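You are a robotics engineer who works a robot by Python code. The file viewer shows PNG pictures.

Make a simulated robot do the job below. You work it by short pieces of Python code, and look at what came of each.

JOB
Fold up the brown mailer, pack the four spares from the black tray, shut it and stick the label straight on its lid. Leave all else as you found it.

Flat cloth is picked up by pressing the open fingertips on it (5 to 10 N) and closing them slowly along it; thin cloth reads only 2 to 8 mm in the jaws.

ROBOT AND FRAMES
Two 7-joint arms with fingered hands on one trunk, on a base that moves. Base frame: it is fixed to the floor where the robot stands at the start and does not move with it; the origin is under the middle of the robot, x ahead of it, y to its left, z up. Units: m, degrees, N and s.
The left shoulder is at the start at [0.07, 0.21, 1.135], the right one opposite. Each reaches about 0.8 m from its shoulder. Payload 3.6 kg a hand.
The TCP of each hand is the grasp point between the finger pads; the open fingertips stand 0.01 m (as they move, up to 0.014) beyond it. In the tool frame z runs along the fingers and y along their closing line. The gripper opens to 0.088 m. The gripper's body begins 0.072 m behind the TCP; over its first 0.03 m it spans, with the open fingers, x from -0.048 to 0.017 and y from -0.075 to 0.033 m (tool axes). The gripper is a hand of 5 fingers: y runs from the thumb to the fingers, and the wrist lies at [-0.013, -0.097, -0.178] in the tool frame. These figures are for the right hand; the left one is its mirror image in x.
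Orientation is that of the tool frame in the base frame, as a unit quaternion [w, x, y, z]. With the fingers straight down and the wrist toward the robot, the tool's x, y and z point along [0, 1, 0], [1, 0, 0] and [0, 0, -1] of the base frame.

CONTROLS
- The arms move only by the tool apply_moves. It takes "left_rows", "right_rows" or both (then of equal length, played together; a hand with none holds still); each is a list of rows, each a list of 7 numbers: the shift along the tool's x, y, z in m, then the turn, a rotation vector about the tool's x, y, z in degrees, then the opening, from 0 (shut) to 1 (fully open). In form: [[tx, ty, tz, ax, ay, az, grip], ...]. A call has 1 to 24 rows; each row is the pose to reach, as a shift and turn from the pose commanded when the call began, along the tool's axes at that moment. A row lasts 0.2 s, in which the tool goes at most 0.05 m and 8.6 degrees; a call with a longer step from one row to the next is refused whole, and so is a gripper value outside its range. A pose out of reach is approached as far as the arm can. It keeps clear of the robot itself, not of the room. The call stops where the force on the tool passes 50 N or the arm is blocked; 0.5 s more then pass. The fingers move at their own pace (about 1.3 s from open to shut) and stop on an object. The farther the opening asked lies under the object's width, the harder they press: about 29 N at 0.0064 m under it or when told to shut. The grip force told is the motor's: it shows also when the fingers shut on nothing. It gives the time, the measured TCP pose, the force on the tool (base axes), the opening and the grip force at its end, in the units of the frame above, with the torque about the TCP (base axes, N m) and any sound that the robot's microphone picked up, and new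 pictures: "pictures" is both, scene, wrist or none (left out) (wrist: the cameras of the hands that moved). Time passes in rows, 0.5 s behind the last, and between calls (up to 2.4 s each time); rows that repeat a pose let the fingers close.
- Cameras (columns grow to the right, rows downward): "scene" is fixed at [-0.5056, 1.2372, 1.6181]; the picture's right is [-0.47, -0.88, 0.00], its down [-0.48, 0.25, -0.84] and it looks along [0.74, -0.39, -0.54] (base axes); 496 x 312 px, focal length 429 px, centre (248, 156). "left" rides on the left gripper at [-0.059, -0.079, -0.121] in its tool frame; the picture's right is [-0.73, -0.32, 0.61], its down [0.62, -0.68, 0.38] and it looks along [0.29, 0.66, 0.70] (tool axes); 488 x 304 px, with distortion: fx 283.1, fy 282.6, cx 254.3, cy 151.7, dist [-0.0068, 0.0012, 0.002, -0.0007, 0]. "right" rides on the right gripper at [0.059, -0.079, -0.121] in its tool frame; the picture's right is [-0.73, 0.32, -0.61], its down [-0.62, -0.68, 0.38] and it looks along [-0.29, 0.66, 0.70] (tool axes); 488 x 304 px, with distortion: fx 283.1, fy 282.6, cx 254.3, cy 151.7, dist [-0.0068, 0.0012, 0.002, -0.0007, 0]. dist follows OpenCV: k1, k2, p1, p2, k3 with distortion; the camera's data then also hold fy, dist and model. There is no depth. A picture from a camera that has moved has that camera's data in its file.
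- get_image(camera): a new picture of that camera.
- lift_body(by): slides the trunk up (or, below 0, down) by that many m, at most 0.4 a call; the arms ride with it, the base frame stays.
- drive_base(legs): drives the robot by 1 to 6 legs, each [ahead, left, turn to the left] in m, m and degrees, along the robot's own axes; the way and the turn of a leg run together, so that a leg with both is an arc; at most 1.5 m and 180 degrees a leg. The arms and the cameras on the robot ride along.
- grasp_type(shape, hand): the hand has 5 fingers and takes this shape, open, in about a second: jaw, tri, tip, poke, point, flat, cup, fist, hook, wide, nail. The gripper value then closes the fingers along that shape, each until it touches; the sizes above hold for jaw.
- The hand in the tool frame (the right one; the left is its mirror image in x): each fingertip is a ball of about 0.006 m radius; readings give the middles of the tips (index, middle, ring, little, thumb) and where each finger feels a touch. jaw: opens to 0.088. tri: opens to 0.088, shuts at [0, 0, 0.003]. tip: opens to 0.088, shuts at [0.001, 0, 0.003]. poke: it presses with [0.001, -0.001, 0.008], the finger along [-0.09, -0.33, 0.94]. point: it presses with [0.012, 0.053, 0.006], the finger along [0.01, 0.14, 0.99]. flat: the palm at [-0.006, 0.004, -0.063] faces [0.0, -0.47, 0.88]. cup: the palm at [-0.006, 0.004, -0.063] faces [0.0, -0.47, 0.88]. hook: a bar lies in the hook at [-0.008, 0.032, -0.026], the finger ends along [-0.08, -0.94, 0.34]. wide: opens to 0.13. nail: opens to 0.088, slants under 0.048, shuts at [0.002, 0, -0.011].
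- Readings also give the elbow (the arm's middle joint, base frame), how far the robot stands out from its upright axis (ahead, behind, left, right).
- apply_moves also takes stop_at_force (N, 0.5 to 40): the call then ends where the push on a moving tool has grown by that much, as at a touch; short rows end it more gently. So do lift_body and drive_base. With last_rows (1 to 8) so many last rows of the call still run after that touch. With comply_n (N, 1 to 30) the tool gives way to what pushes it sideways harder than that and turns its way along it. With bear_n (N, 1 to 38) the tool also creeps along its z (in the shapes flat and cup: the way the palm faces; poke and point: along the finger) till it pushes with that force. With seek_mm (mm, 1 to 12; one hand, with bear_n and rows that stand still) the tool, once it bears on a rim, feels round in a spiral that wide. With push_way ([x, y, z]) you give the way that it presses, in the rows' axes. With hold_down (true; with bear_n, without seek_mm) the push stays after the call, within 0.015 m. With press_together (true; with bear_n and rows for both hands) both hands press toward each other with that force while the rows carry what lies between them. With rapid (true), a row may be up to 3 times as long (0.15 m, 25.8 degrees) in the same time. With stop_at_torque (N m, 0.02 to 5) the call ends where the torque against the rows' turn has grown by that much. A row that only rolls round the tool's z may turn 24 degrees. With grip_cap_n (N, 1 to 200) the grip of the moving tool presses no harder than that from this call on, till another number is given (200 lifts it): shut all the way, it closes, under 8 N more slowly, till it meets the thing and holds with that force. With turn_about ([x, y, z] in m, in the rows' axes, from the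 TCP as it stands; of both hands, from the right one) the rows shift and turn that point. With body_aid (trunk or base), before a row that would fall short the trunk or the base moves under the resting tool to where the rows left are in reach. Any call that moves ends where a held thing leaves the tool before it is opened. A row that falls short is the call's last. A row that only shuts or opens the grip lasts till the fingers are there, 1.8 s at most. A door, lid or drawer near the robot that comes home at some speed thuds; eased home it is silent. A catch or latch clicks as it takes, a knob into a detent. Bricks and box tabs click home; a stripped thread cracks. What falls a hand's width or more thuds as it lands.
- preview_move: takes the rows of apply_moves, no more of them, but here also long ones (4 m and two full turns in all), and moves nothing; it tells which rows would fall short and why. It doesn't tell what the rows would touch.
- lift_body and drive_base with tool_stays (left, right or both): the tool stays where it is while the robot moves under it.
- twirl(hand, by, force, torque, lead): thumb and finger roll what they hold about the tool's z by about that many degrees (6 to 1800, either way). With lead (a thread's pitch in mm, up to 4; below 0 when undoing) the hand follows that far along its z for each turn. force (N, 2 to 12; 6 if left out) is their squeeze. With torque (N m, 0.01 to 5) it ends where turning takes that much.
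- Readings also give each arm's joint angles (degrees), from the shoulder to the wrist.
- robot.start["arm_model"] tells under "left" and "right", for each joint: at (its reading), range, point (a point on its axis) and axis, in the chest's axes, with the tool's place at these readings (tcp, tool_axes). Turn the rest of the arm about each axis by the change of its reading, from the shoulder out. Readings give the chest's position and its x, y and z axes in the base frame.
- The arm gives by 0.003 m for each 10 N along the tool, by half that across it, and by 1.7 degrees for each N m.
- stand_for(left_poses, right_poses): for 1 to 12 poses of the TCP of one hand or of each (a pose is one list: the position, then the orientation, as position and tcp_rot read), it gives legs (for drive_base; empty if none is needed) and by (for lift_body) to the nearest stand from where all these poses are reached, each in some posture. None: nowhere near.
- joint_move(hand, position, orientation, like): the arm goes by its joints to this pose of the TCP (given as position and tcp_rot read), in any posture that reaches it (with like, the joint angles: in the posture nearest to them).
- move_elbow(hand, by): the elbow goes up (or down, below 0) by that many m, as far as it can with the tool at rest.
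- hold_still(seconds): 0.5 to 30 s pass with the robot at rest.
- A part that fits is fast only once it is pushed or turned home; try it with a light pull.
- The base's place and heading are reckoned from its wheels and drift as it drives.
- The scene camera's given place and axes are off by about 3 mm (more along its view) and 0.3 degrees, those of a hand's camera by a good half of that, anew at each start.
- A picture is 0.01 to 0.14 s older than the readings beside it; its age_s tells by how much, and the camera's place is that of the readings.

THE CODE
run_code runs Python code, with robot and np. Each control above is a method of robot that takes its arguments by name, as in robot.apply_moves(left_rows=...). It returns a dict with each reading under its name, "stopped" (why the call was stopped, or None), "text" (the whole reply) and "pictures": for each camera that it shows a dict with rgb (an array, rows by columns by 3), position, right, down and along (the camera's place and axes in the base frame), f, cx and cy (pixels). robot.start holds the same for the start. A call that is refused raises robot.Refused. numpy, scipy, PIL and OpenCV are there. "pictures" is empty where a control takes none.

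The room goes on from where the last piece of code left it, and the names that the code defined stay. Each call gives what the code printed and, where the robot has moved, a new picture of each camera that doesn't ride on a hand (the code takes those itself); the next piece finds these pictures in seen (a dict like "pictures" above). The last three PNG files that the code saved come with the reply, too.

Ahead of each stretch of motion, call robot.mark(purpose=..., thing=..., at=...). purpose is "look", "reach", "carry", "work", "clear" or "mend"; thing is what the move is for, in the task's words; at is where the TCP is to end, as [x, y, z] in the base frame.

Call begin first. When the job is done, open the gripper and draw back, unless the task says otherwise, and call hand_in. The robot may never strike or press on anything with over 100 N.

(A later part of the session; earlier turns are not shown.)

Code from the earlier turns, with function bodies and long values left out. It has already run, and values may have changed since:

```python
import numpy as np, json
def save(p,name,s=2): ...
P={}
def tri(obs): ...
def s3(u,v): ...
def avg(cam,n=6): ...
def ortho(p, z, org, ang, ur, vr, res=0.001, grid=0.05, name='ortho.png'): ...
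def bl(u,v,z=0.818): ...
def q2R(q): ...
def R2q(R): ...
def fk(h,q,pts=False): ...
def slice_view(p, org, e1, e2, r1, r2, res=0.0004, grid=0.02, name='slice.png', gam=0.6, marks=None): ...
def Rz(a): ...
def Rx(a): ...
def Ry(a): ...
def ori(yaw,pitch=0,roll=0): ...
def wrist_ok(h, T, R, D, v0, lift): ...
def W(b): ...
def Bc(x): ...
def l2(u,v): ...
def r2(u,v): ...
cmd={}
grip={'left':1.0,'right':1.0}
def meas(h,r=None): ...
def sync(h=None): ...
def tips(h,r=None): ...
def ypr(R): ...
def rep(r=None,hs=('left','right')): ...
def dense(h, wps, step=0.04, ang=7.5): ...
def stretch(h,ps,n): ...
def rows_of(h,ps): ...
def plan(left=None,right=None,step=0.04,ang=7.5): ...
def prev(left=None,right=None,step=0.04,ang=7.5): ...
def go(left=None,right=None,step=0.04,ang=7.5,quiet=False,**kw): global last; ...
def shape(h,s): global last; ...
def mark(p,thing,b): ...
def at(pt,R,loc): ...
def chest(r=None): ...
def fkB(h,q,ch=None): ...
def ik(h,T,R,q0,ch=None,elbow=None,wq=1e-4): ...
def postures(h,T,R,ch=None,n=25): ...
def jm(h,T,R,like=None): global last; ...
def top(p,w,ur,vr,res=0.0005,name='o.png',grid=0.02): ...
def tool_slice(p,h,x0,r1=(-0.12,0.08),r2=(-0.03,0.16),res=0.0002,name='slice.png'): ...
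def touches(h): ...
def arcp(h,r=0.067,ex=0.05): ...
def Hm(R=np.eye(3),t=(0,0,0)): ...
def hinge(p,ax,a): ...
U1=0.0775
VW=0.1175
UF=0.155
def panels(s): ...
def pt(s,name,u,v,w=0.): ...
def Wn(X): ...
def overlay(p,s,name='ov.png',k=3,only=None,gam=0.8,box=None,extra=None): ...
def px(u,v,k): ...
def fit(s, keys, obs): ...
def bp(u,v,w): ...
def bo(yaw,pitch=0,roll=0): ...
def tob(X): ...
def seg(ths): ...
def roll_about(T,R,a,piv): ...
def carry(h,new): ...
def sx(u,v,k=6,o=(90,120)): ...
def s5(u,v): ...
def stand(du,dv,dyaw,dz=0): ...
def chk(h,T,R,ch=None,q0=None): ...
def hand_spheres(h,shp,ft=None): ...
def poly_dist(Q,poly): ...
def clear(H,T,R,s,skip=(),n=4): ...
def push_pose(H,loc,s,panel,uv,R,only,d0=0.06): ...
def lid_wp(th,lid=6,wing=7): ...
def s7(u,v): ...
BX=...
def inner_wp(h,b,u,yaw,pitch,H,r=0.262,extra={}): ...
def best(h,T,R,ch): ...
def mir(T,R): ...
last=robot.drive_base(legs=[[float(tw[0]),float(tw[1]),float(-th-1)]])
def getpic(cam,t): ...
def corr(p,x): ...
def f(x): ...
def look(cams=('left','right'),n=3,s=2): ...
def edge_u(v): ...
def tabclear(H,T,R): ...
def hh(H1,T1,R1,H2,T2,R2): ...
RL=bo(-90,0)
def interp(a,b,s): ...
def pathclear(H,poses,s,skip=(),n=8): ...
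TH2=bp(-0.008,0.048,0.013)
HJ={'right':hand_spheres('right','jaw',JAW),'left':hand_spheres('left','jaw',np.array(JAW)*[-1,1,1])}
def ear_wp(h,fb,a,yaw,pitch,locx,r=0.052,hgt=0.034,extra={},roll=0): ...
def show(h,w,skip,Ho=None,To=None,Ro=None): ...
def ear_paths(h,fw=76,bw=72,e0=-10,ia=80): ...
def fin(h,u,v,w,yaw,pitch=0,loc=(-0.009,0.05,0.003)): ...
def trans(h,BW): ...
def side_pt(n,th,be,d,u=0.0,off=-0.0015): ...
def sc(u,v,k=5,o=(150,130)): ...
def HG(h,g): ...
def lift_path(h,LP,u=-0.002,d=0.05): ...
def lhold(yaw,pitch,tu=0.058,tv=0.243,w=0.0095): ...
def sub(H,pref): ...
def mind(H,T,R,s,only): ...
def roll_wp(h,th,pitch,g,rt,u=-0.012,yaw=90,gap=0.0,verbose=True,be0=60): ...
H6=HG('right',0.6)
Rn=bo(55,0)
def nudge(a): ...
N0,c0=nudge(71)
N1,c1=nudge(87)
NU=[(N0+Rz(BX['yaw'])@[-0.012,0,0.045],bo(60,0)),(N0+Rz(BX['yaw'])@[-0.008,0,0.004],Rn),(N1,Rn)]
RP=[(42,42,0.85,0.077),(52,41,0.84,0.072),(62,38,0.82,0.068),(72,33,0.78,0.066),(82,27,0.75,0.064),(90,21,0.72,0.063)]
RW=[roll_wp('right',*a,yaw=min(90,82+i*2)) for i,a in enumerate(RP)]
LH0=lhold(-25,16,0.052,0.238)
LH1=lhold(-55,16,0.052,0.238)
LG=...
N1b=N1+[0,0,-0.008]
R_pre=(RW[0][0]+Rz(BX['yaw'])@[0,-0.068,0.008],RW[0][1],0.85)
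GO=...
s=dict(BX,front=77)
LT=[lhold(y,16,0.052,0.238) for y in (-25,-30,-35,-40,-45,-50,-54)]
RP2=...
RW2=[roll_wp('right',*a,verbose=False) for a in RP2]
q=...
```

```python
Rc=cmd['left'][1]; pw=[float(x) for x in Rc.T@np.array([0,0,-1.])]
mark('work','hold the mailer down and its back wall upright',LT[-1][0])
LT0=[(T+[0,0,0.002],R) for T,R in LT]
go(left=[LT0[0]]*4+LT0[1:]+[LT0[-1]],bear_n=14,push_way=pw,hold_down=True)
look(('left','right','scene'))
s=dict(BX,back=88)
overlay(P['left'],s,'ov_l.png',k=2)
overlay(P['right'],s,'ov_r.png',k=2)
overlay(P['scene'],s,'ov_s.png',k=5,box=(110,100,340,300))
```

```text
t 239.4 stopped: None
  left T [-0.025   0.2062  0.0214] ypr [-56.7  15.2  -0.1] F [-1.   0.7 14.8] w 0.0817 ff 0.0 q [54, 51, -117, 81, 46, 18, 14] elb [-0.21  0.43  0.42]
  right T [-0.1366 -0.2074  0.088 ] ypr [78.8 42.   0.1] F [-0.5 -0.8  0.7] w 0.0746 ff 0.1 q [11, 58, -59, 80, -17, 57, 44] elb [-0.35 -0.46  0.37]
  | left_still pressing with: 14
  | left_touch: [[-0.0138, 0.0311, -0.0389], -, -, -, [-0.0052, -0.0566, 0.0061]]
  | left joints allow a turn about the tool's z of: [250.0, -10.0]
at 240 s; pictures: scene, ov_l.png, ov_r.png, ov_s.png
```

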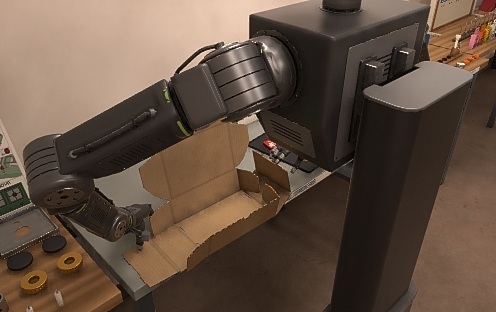

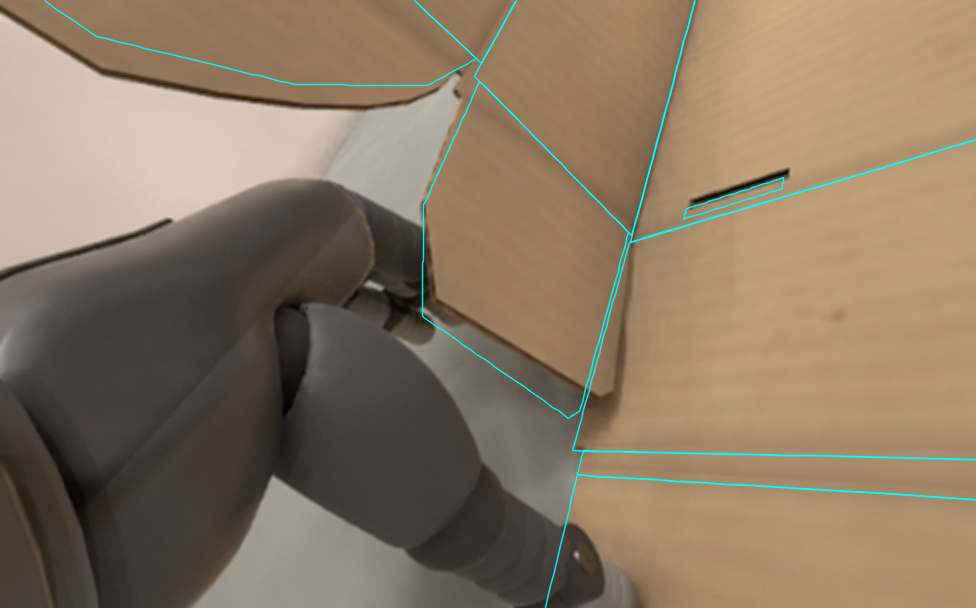

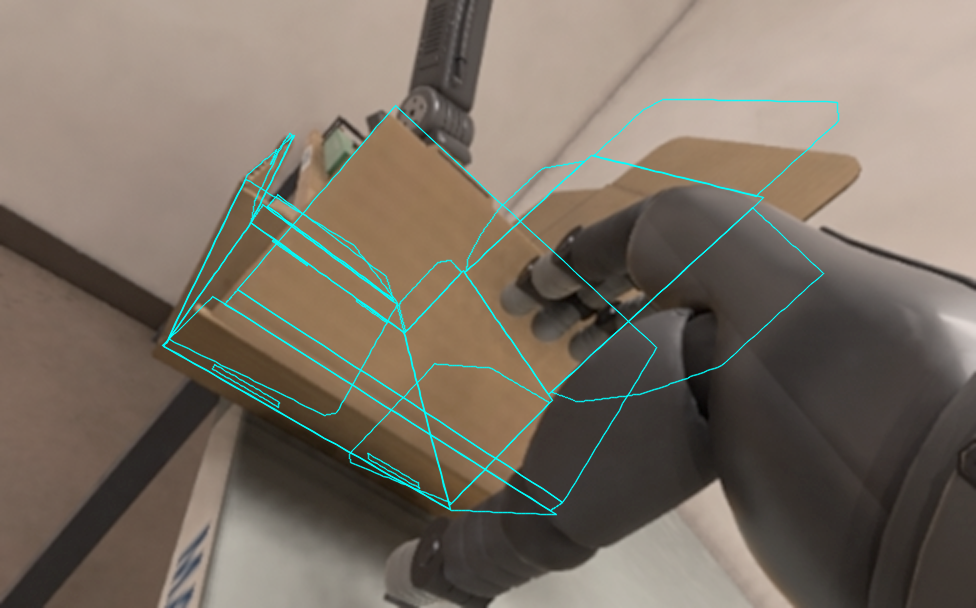

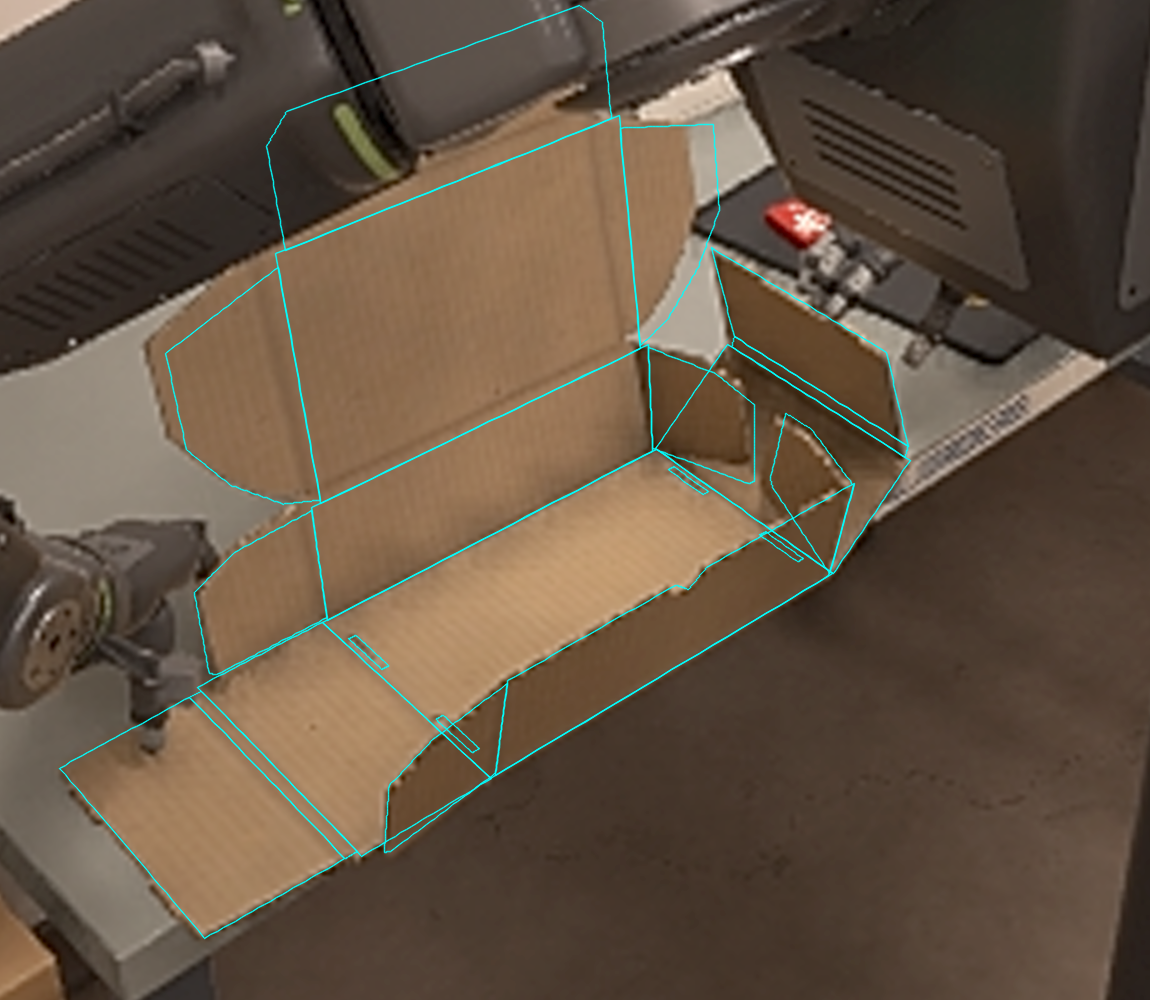

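```python
BX.update(back=81,ebL=12)
mark('work','roll the right side wall in',RW[-1][0])
go(right=RW[:4],step=0.014,ang=5)
look(('right','scene'))
s=dict(BX,oR=72,iR=95)
overlay(P['right'],s,'ov_r.png',k=2)
overlay(P['scene'],s,'ov_s.png',k=8,box=(200,130,310,230))
overlay(P['scene'],None,'ov_s2.png',k=8,box=(200,130,310,230))
```

```text
t 243.0 stopped: None
  left T [-0.0253  0.2061  0.0235] ypr [-56.6  14.9  -0.2] F [-4.4 -0.7 14. ] w 0.078 ff 0.0 q [54, 52, -116, 81, 47, 18, 14] elb [-0.21  0.43  0.41]
  right T [-0.1334 -0.103   0.0889] ypr [84.7 33.1 -0.1] F [ 0.2 -0.9 -0.3] w 0.0686 ff 0.0 q [23, 53, -72, 94, -33, 36, 60] elb [-0.31 -0.44  0.36]
  | left_still pressing with: 14
  | left_touch: [[-0.0141, 0.0316, -0.0393], -, -, -, [-0.0044, -0.055, 0.0062]]
  | right_touch: [-, [-0.0063, 0.042, 0.0106], -, -, -]
  | right joints allow a turn about the tool's z of: [140.0, -220.0]
at 243 s; pictures: scene, ov_r.png, ov_s.png, ov_s2.png
```

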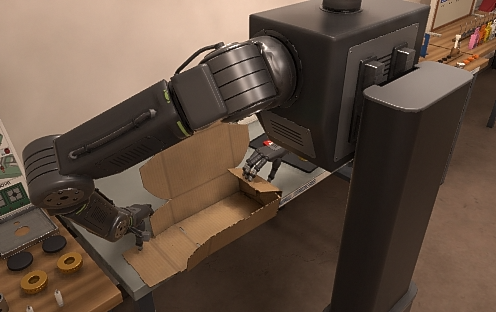

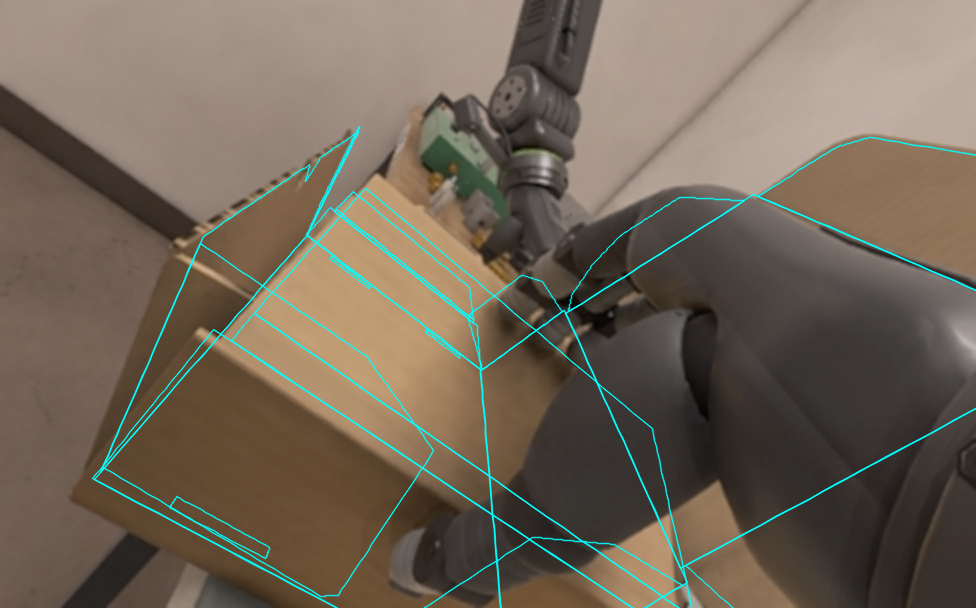

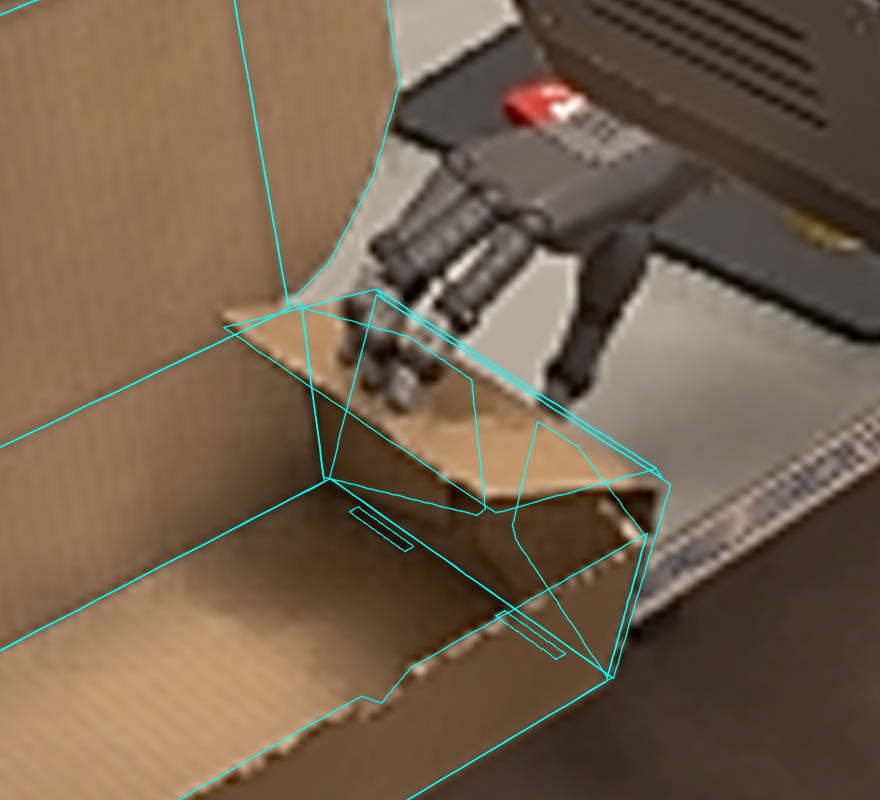

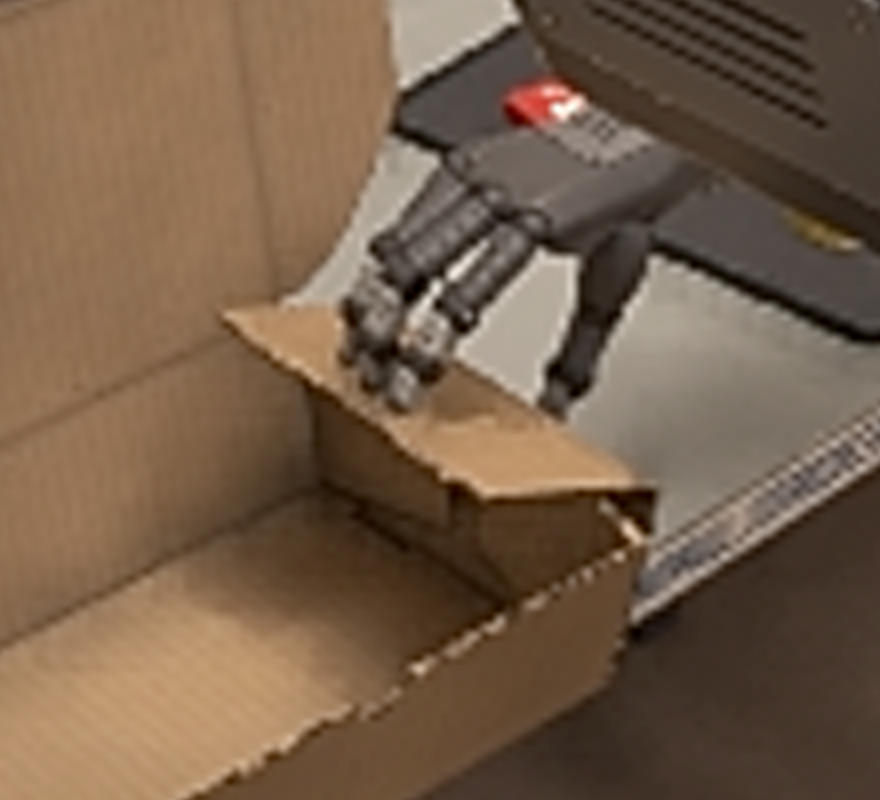

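```python
look(('left','right','scene'))
save(P['left'],'l.png',2) if False else None
overlay(P['left'],dict(BX,oR=75,iR=88),'ov_l.png',k=4,box=(290,30,488,260))
overlay(P['scene'],dict(BX,oR=75,iR=88),'ov_s.png',k=7,box=(115,150,290,295))
```

```text
at 246 s; pictures: scene.png, ov_l.png, ov_s.png
```

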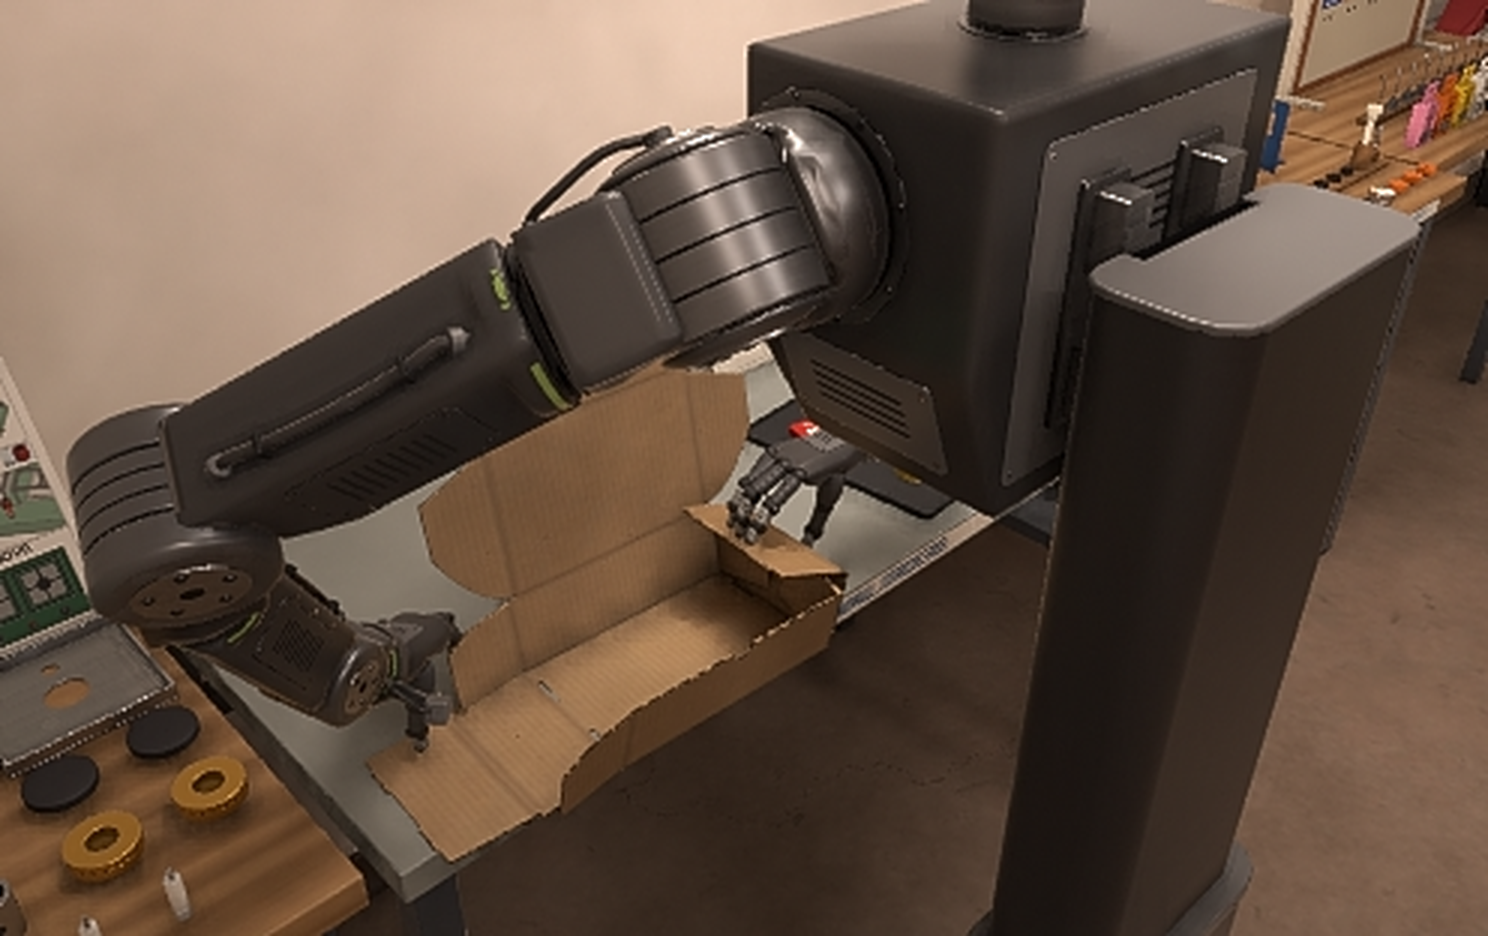

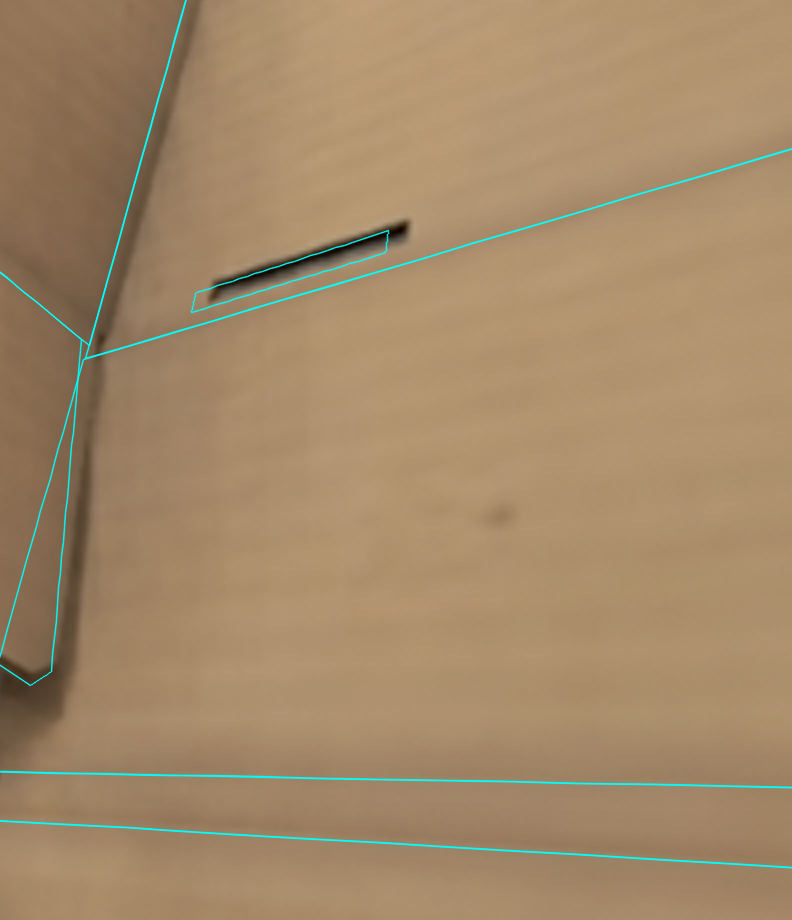

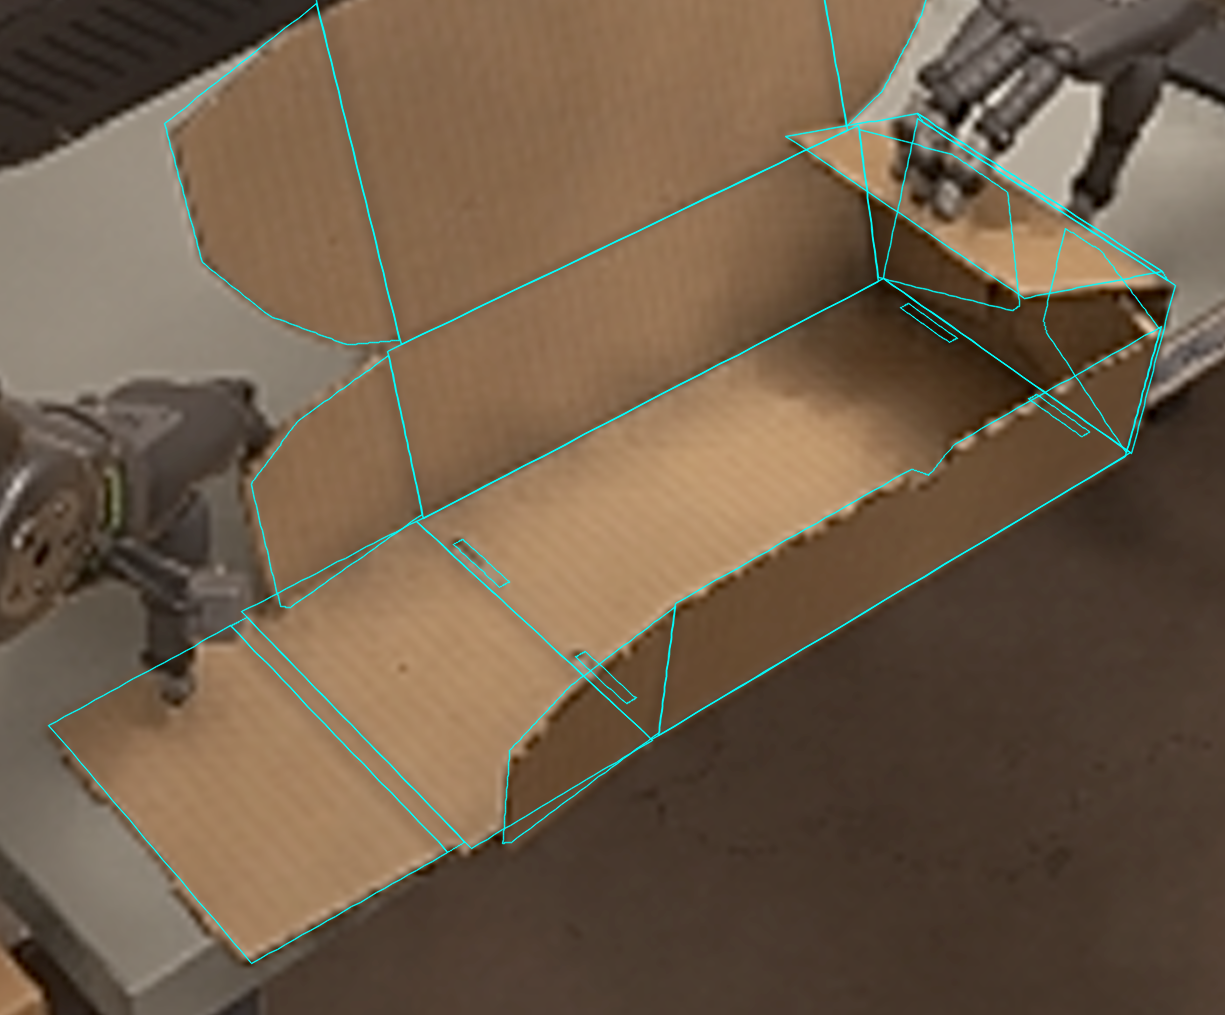

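```python
BX.update(u=-0.118,v=0.012)
RW=[roll_wp('right',*a,verbose=False) for a in RP[4:]]
RW2=[roll_wp('right',*a,verbose=False) for a in RP2]
mark('work','roll the right side wall in',RW2[2][0])
go(right=RW+RW2[:3],step=0.008,ang=4,stop_at_force=10)
look(('right','scene'))
s=dict(BX,oR=90,iR=137,efR=90,ebR=90)
overlay(P['right'],s,'ov_r.png',k=2)
overlay(P['scene'],s,'ov_s.png',k=8,box=(200,130,310,230))
overlay(P['scene'],None,'ov_s2.png',k=8,box=(200,130,310,230))
```

```text
t 248.0 stopped: stopped in row 8 (right hand): the force on the tool changed by as much as was asked; the commanded pose now lies on the row's line, as far along as the tool got
  left T [-0.0247  0.2067  0.0232] ypr [-56.6  14.9   0.1] F [-2.2  1.3 14.7] w 0.0772 ff 0.1 q [54, 51, -116, 81, 46, 18, 14] elb [-0.21  0.43  0.42]
  right T [-0.1358 -0.0826  0.0821] ypr [86.9 16.2  0.3] F [ 0.6 -0.9  2.5] w 0.0593 ff 0.1 q [48, 51, -102, 104, -61, 17, 98] elb [-0.24 -0.43  0.4 ]
  | left_still pressing with: 14
  | left_touch: [[-0.0126, 0.0316, -0.0392], -, -, -, [-0.0035, -0.0548, 0.0055]]
  | right_touch: [-, [-0.009, 0.0334, 0.0097], -, -, -]
  | right joints allow a turn about the tool's z of: [110.0, -240.0]
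  | stopped in row 8 (right hand): the force on the tool changed by as much as was asked; the commanded pose now lies on the row's line, as far along as the tool got
at 248 s; pictures: scene, ov_r.png, ov_s.png, ov_s2.png
```

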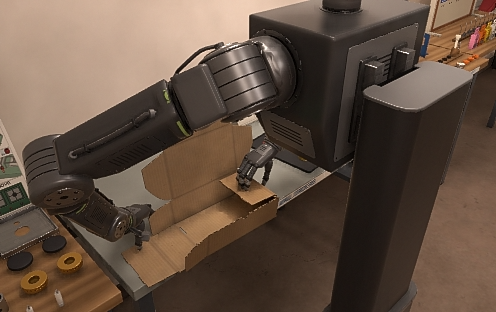

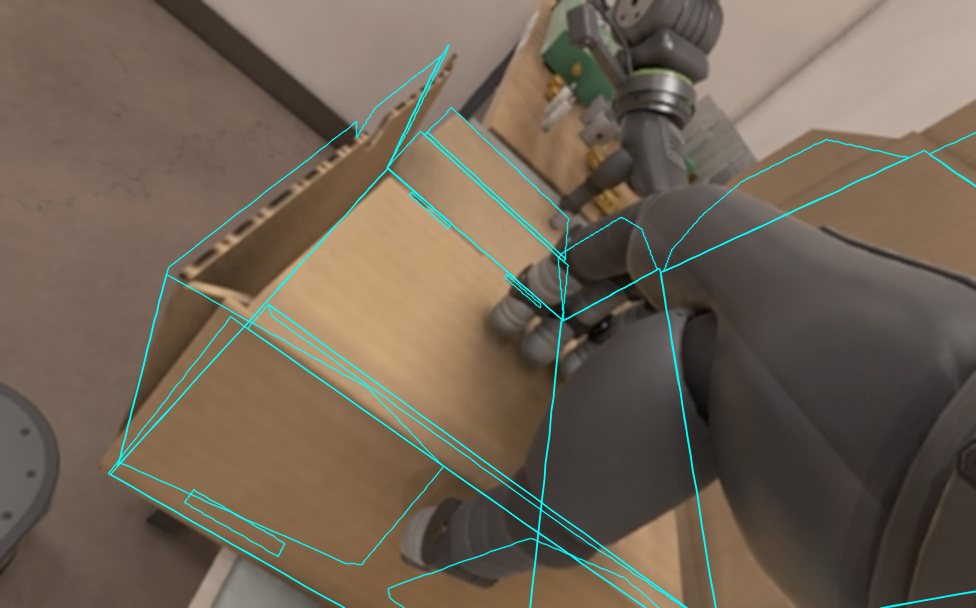

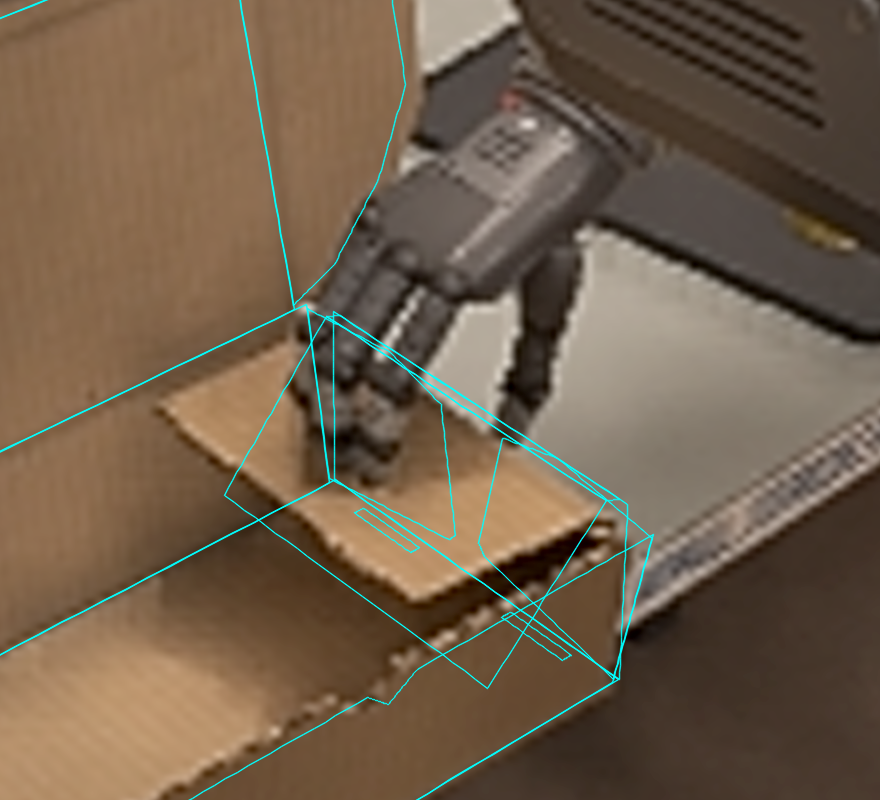

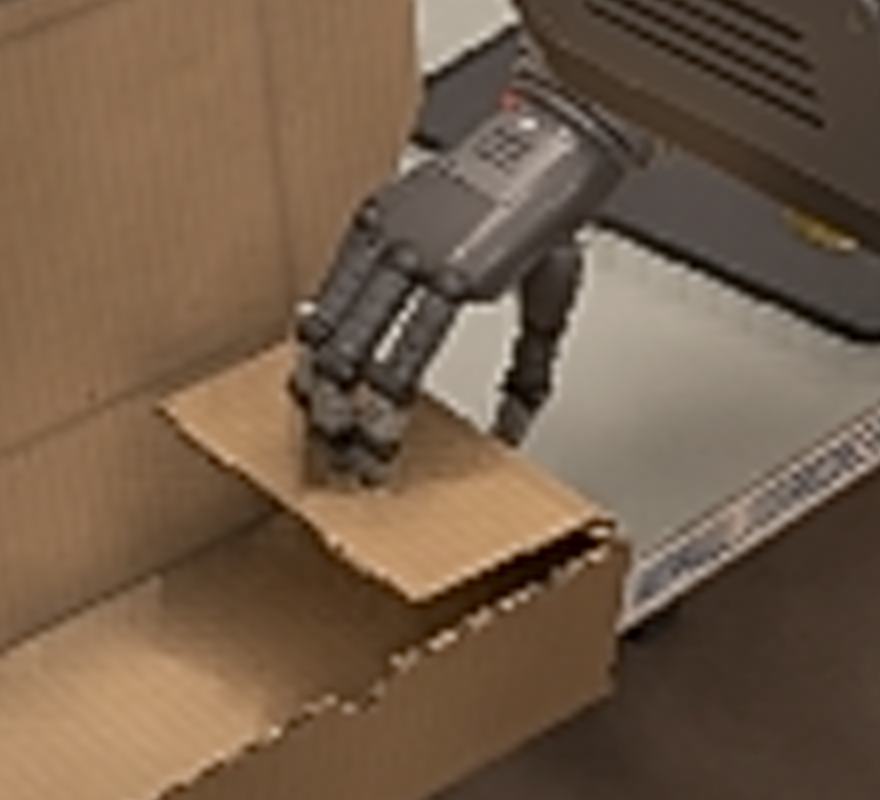

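```python
look(('left','right','scene'))
pS,pL,pR=P['scene'],P['left'],P['right']
s8=lambda u,v: sc(u,v,8,(200,130))
obs=[(pS,s8(413,598),'iR',(-0.072,-0.2815,-0.003)),(pS,s8(157,407),'iR',(0.072,-0.2815,-0.003)),(pS,s8(612,518),'sR',(-0.074,-0.202,-0.003)),(pS,s8(625,538),'front',(-UF,-VW,-0.0015)),
(pR,px(388,177,2),'iR',(-0.072,-0.2815,-0.003)),(pR,px(183,276,2),'front',(-UF,-VW,-0.0015)),(pR,px(220,303,2),'oR',(-0.078,-0.1985,-0.0015)),(pR,px(100,468,2),'oR',(-0.078,-0.1205,-0.003))]
t=fit(dict(BX,oR=95,iR=95,front=85),['oR','iR','front','u','v'],obs)
t.update(efR=100,ebR=100,back=85)
overlay(pR,t,'ov_r.png',k=4,box=(30,10,330,290))
overlay(pR,None,'ov_r2.png',k=8,box=(70,100,190,190))
overlay(pS,t,'ov_s.png',k=7,box=(115,110,290,295))
print(last['right_torque'] if 'right_torque' in last else [k for k in last])
```

```text
{'oR': 91.3061, 'iR': 92.3174, 'front': 83.0632, 'u': -0.1193, 'v': 0.0137} res [ 2.6 -0.5  0.9 -0.8  0.3 -2.9  2.1 -1.2 -2.5 -1.7  1.7 -2.8  2.5  0.8
 -1.6  2.2]
[0.15, 0.01, -0.07]
at 251 s; pictures: ov_r.png, ov_r2.png, ov_s.png
```

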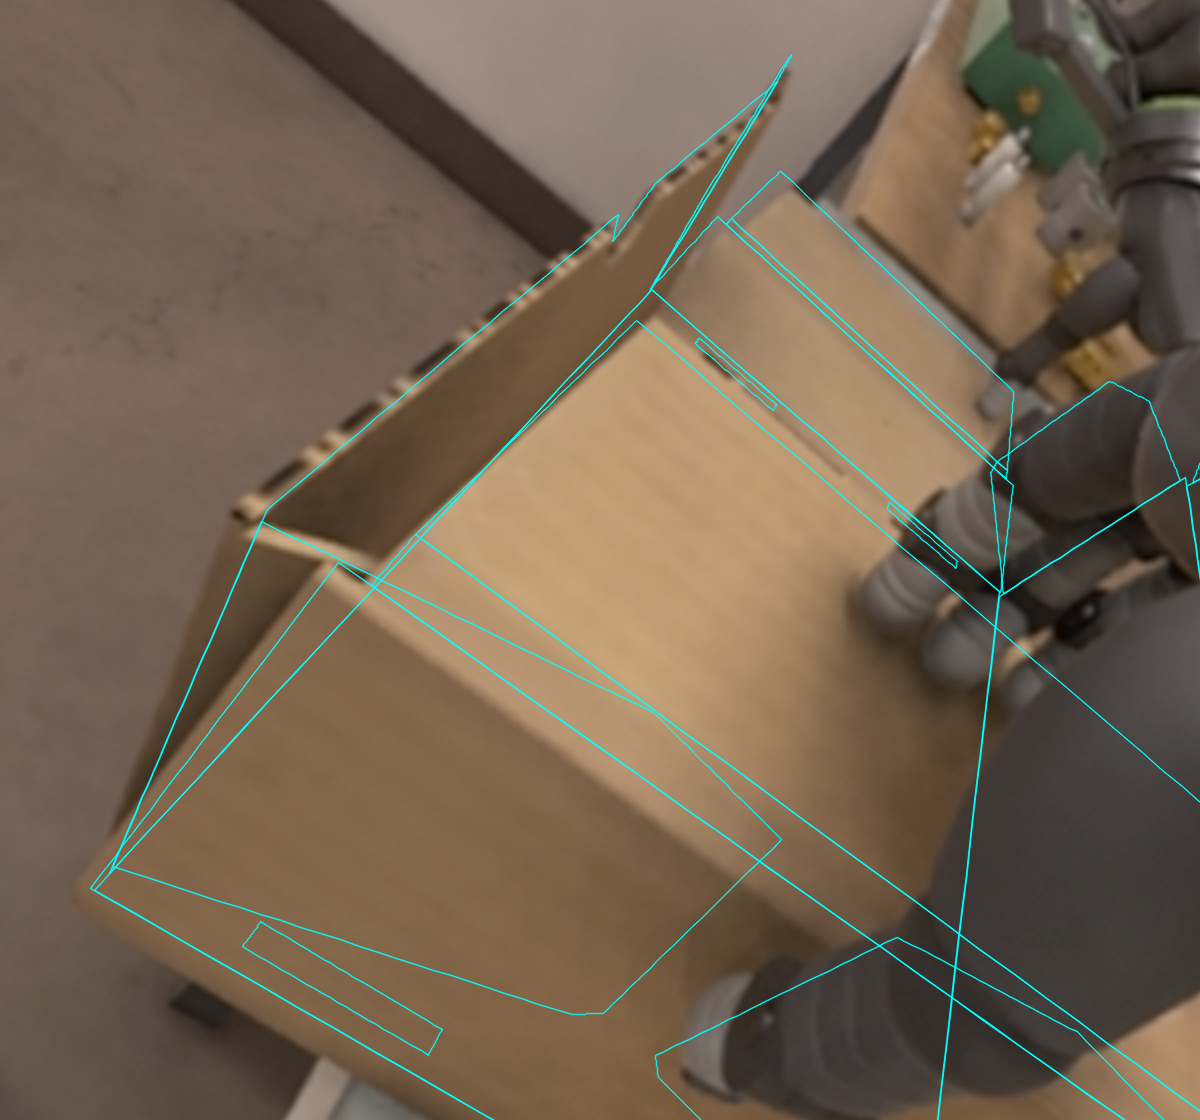

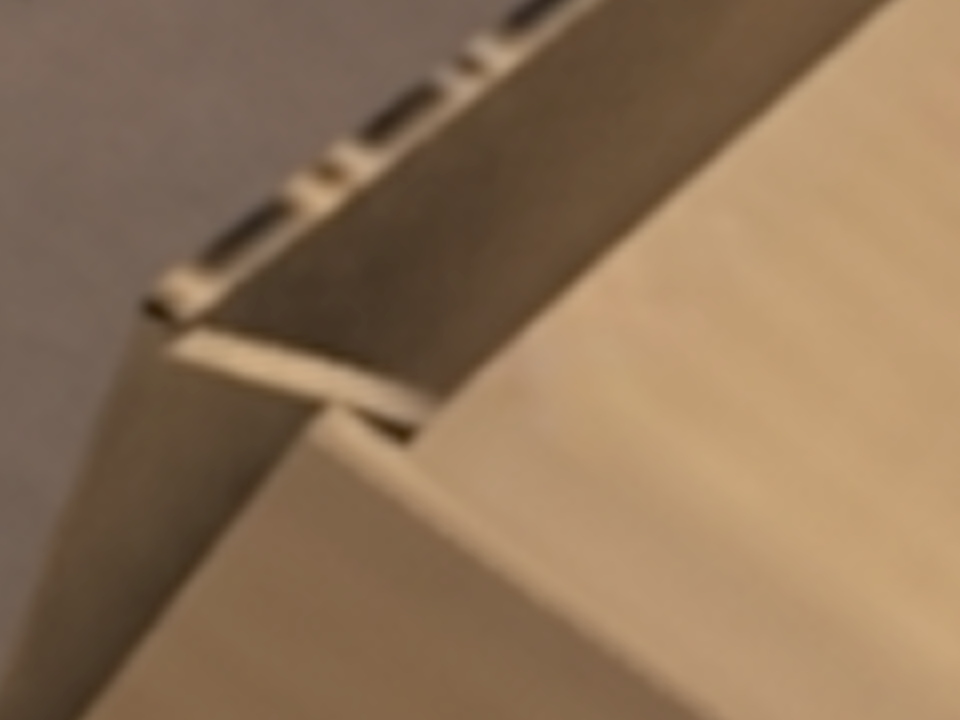

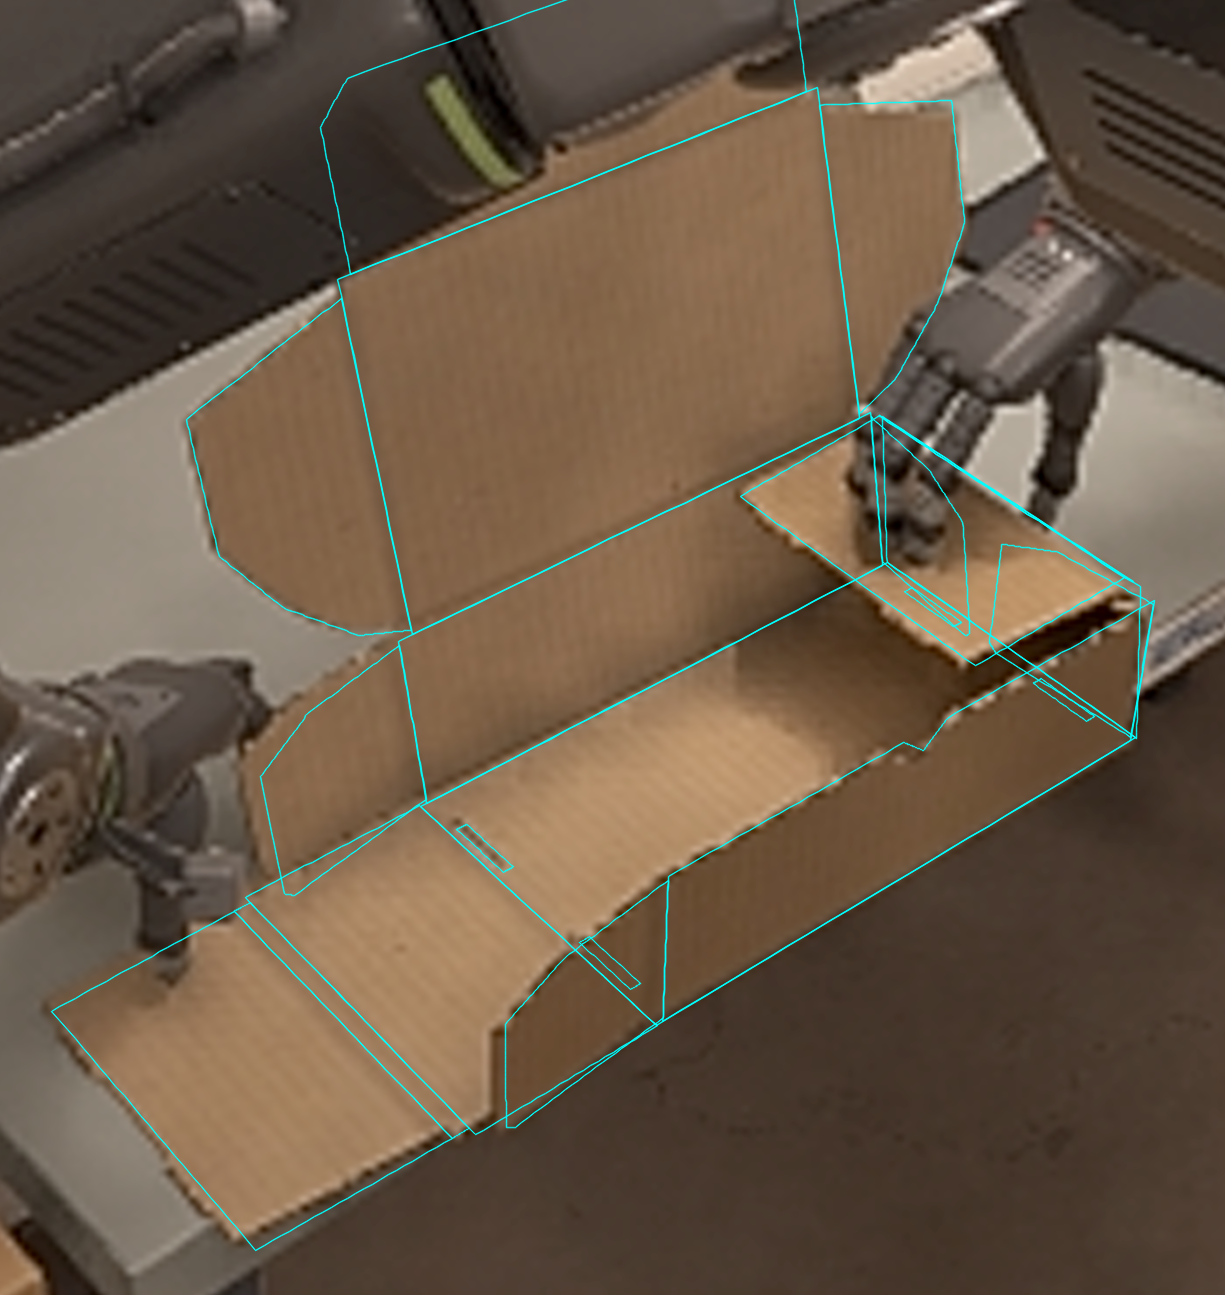

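```python
s7b=lambda u,v: sc(u,v,7,(115,110))
obs2=obs+[(pS,s7b(235,1241),'iL',(-0.072,0.2815)),(pS,s7b(42,1003),'iL',(0.072,0.2815))]
overlay(pL,t,'ov_l.png',k=2)
t=fit(t,['oR','iR','front','u','v','yaw'],obs2)
print([tob(x).round(4) for x in tips('right')], grip)
print(np.round(last['right_fingertips'],4))
```

```text
{'oR': 91.2937, 'iR': 92.3886, 'front': 83.1852, 'u': -0.1175, 'v': 0.0123, 'yaw': -4.2148} res [ 2.3 -0.7  1.4 -1.3  0.3 -2.9  2.  -1.2 -1.1 -0.3  2.1 -3.3  2.   0.3
 -2.   1.7  1.4 -0.5  1.  -0.9]
[array([-0.0169, -0.0616,  0.0877]), array([-0.0036, -0.0613,  0.0877]), array([ 0.0109, -0.0612,  0.0918]), array([ 0.0234, -0.0638,  0.1016]), array([-0.0127, -0.1277,  0.0705])] {'left': 1.0, 'right': 0.5}
[[ 0.0044  0.0341  0.0041]
 [-0.0089  0.0344  0.0041]
 [-0.0234  0.0356  0.0001]
 [-0.0359  0.0358 -0.0101]
 [ 0.0002 -0.0342  0.0021]]
at 251 s; pictures: ov_l.png
```

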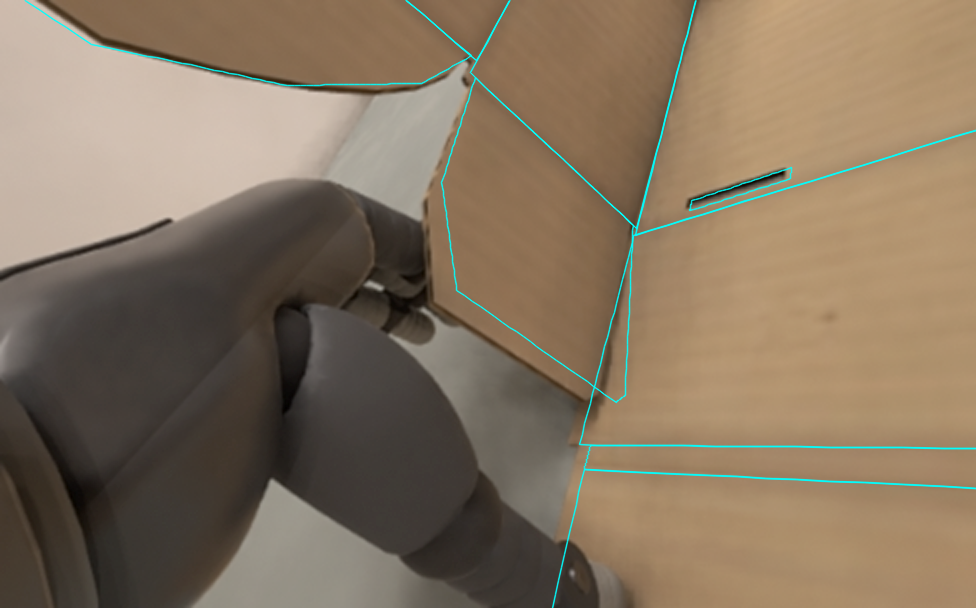

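```python
BX.update(u=-0.1178,v=0.0125,yaw=-4.1,back=85,ebL=6,front=80)
grip['right']=0.68
E1=roll_wp('right',84,24,0.72,0.066)
E0=(cmd['right'][0]+[0,-0.002,0.006],bo(90,20),0.72)
mark('mend','right side wall',E1[0])
go(right=[E0,E1],step=0.006,ang=4)
look(('right','scene'))
s=dict(BX,oR=84,iR=92,efR=85,ebR=85)
overlay(P['right'],s,'ov_r.png',k=4,box=(30,10,330,290))
overlay(P['scene'],None,'ov_s2.png',k=8,box=(200,130,310,230))
print([tob(x).round(4) for x in tips('right')])
```

```text
th 84 p 24 g 0.72 T [-0.012 -0.104  0.087] thumb th_1.0 oR 0.066 | beta 93.0 f0_1.0 iR d 0.058 tip [-0.045  0.09 ] tab (0.0611, 'th_1.0')
t 252.3 stopped: None
  left T [-0.0255  0.207   0.0237] ypr [-56.9  14.9  -0. ] F [-0.7  1.6 13.7] w 0.0767 ff 0.2 q [54, 52, -116, 81, 46, 18, 14] elb [-0.21  0.43  0.42]
  right T [-0.137  -0.0912  0.0885] ypr [85.9 24.  -0.3] F [-1.3 -1.2  0.3] w 0.0436 ff 3.2 q [33, 54, -84, 101, -47, 25, 78] elb [-0.28 -0.44  0.38]
  | left_still pressing with: 14
  | left_touch: [[-0.013, 0.0316, -0.0381], -, -, -, [-0.0033, -0.0542, 0.0056]]
  | right_touch: [-, [-0.0063, 0.0283, 0.0097], -, -, [0.0008, -0.0222, 0.0052]]
  | right joints allow a turn about the tool's z of: [120.0, -230.0]
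[array([-0.0165, -0.0779,  0.0958]), array([-0.003 , -0.0769,  0.0977]), array([ 0.0107, -0.0804,  0.0988]), array([ 0.0232, -0.0832,  0.1092]), array([-0.0118, -0.1279,  0.0748])]
at 253 s; pictures: scene, scene.png, ov_r.png, ov_s2.png
```

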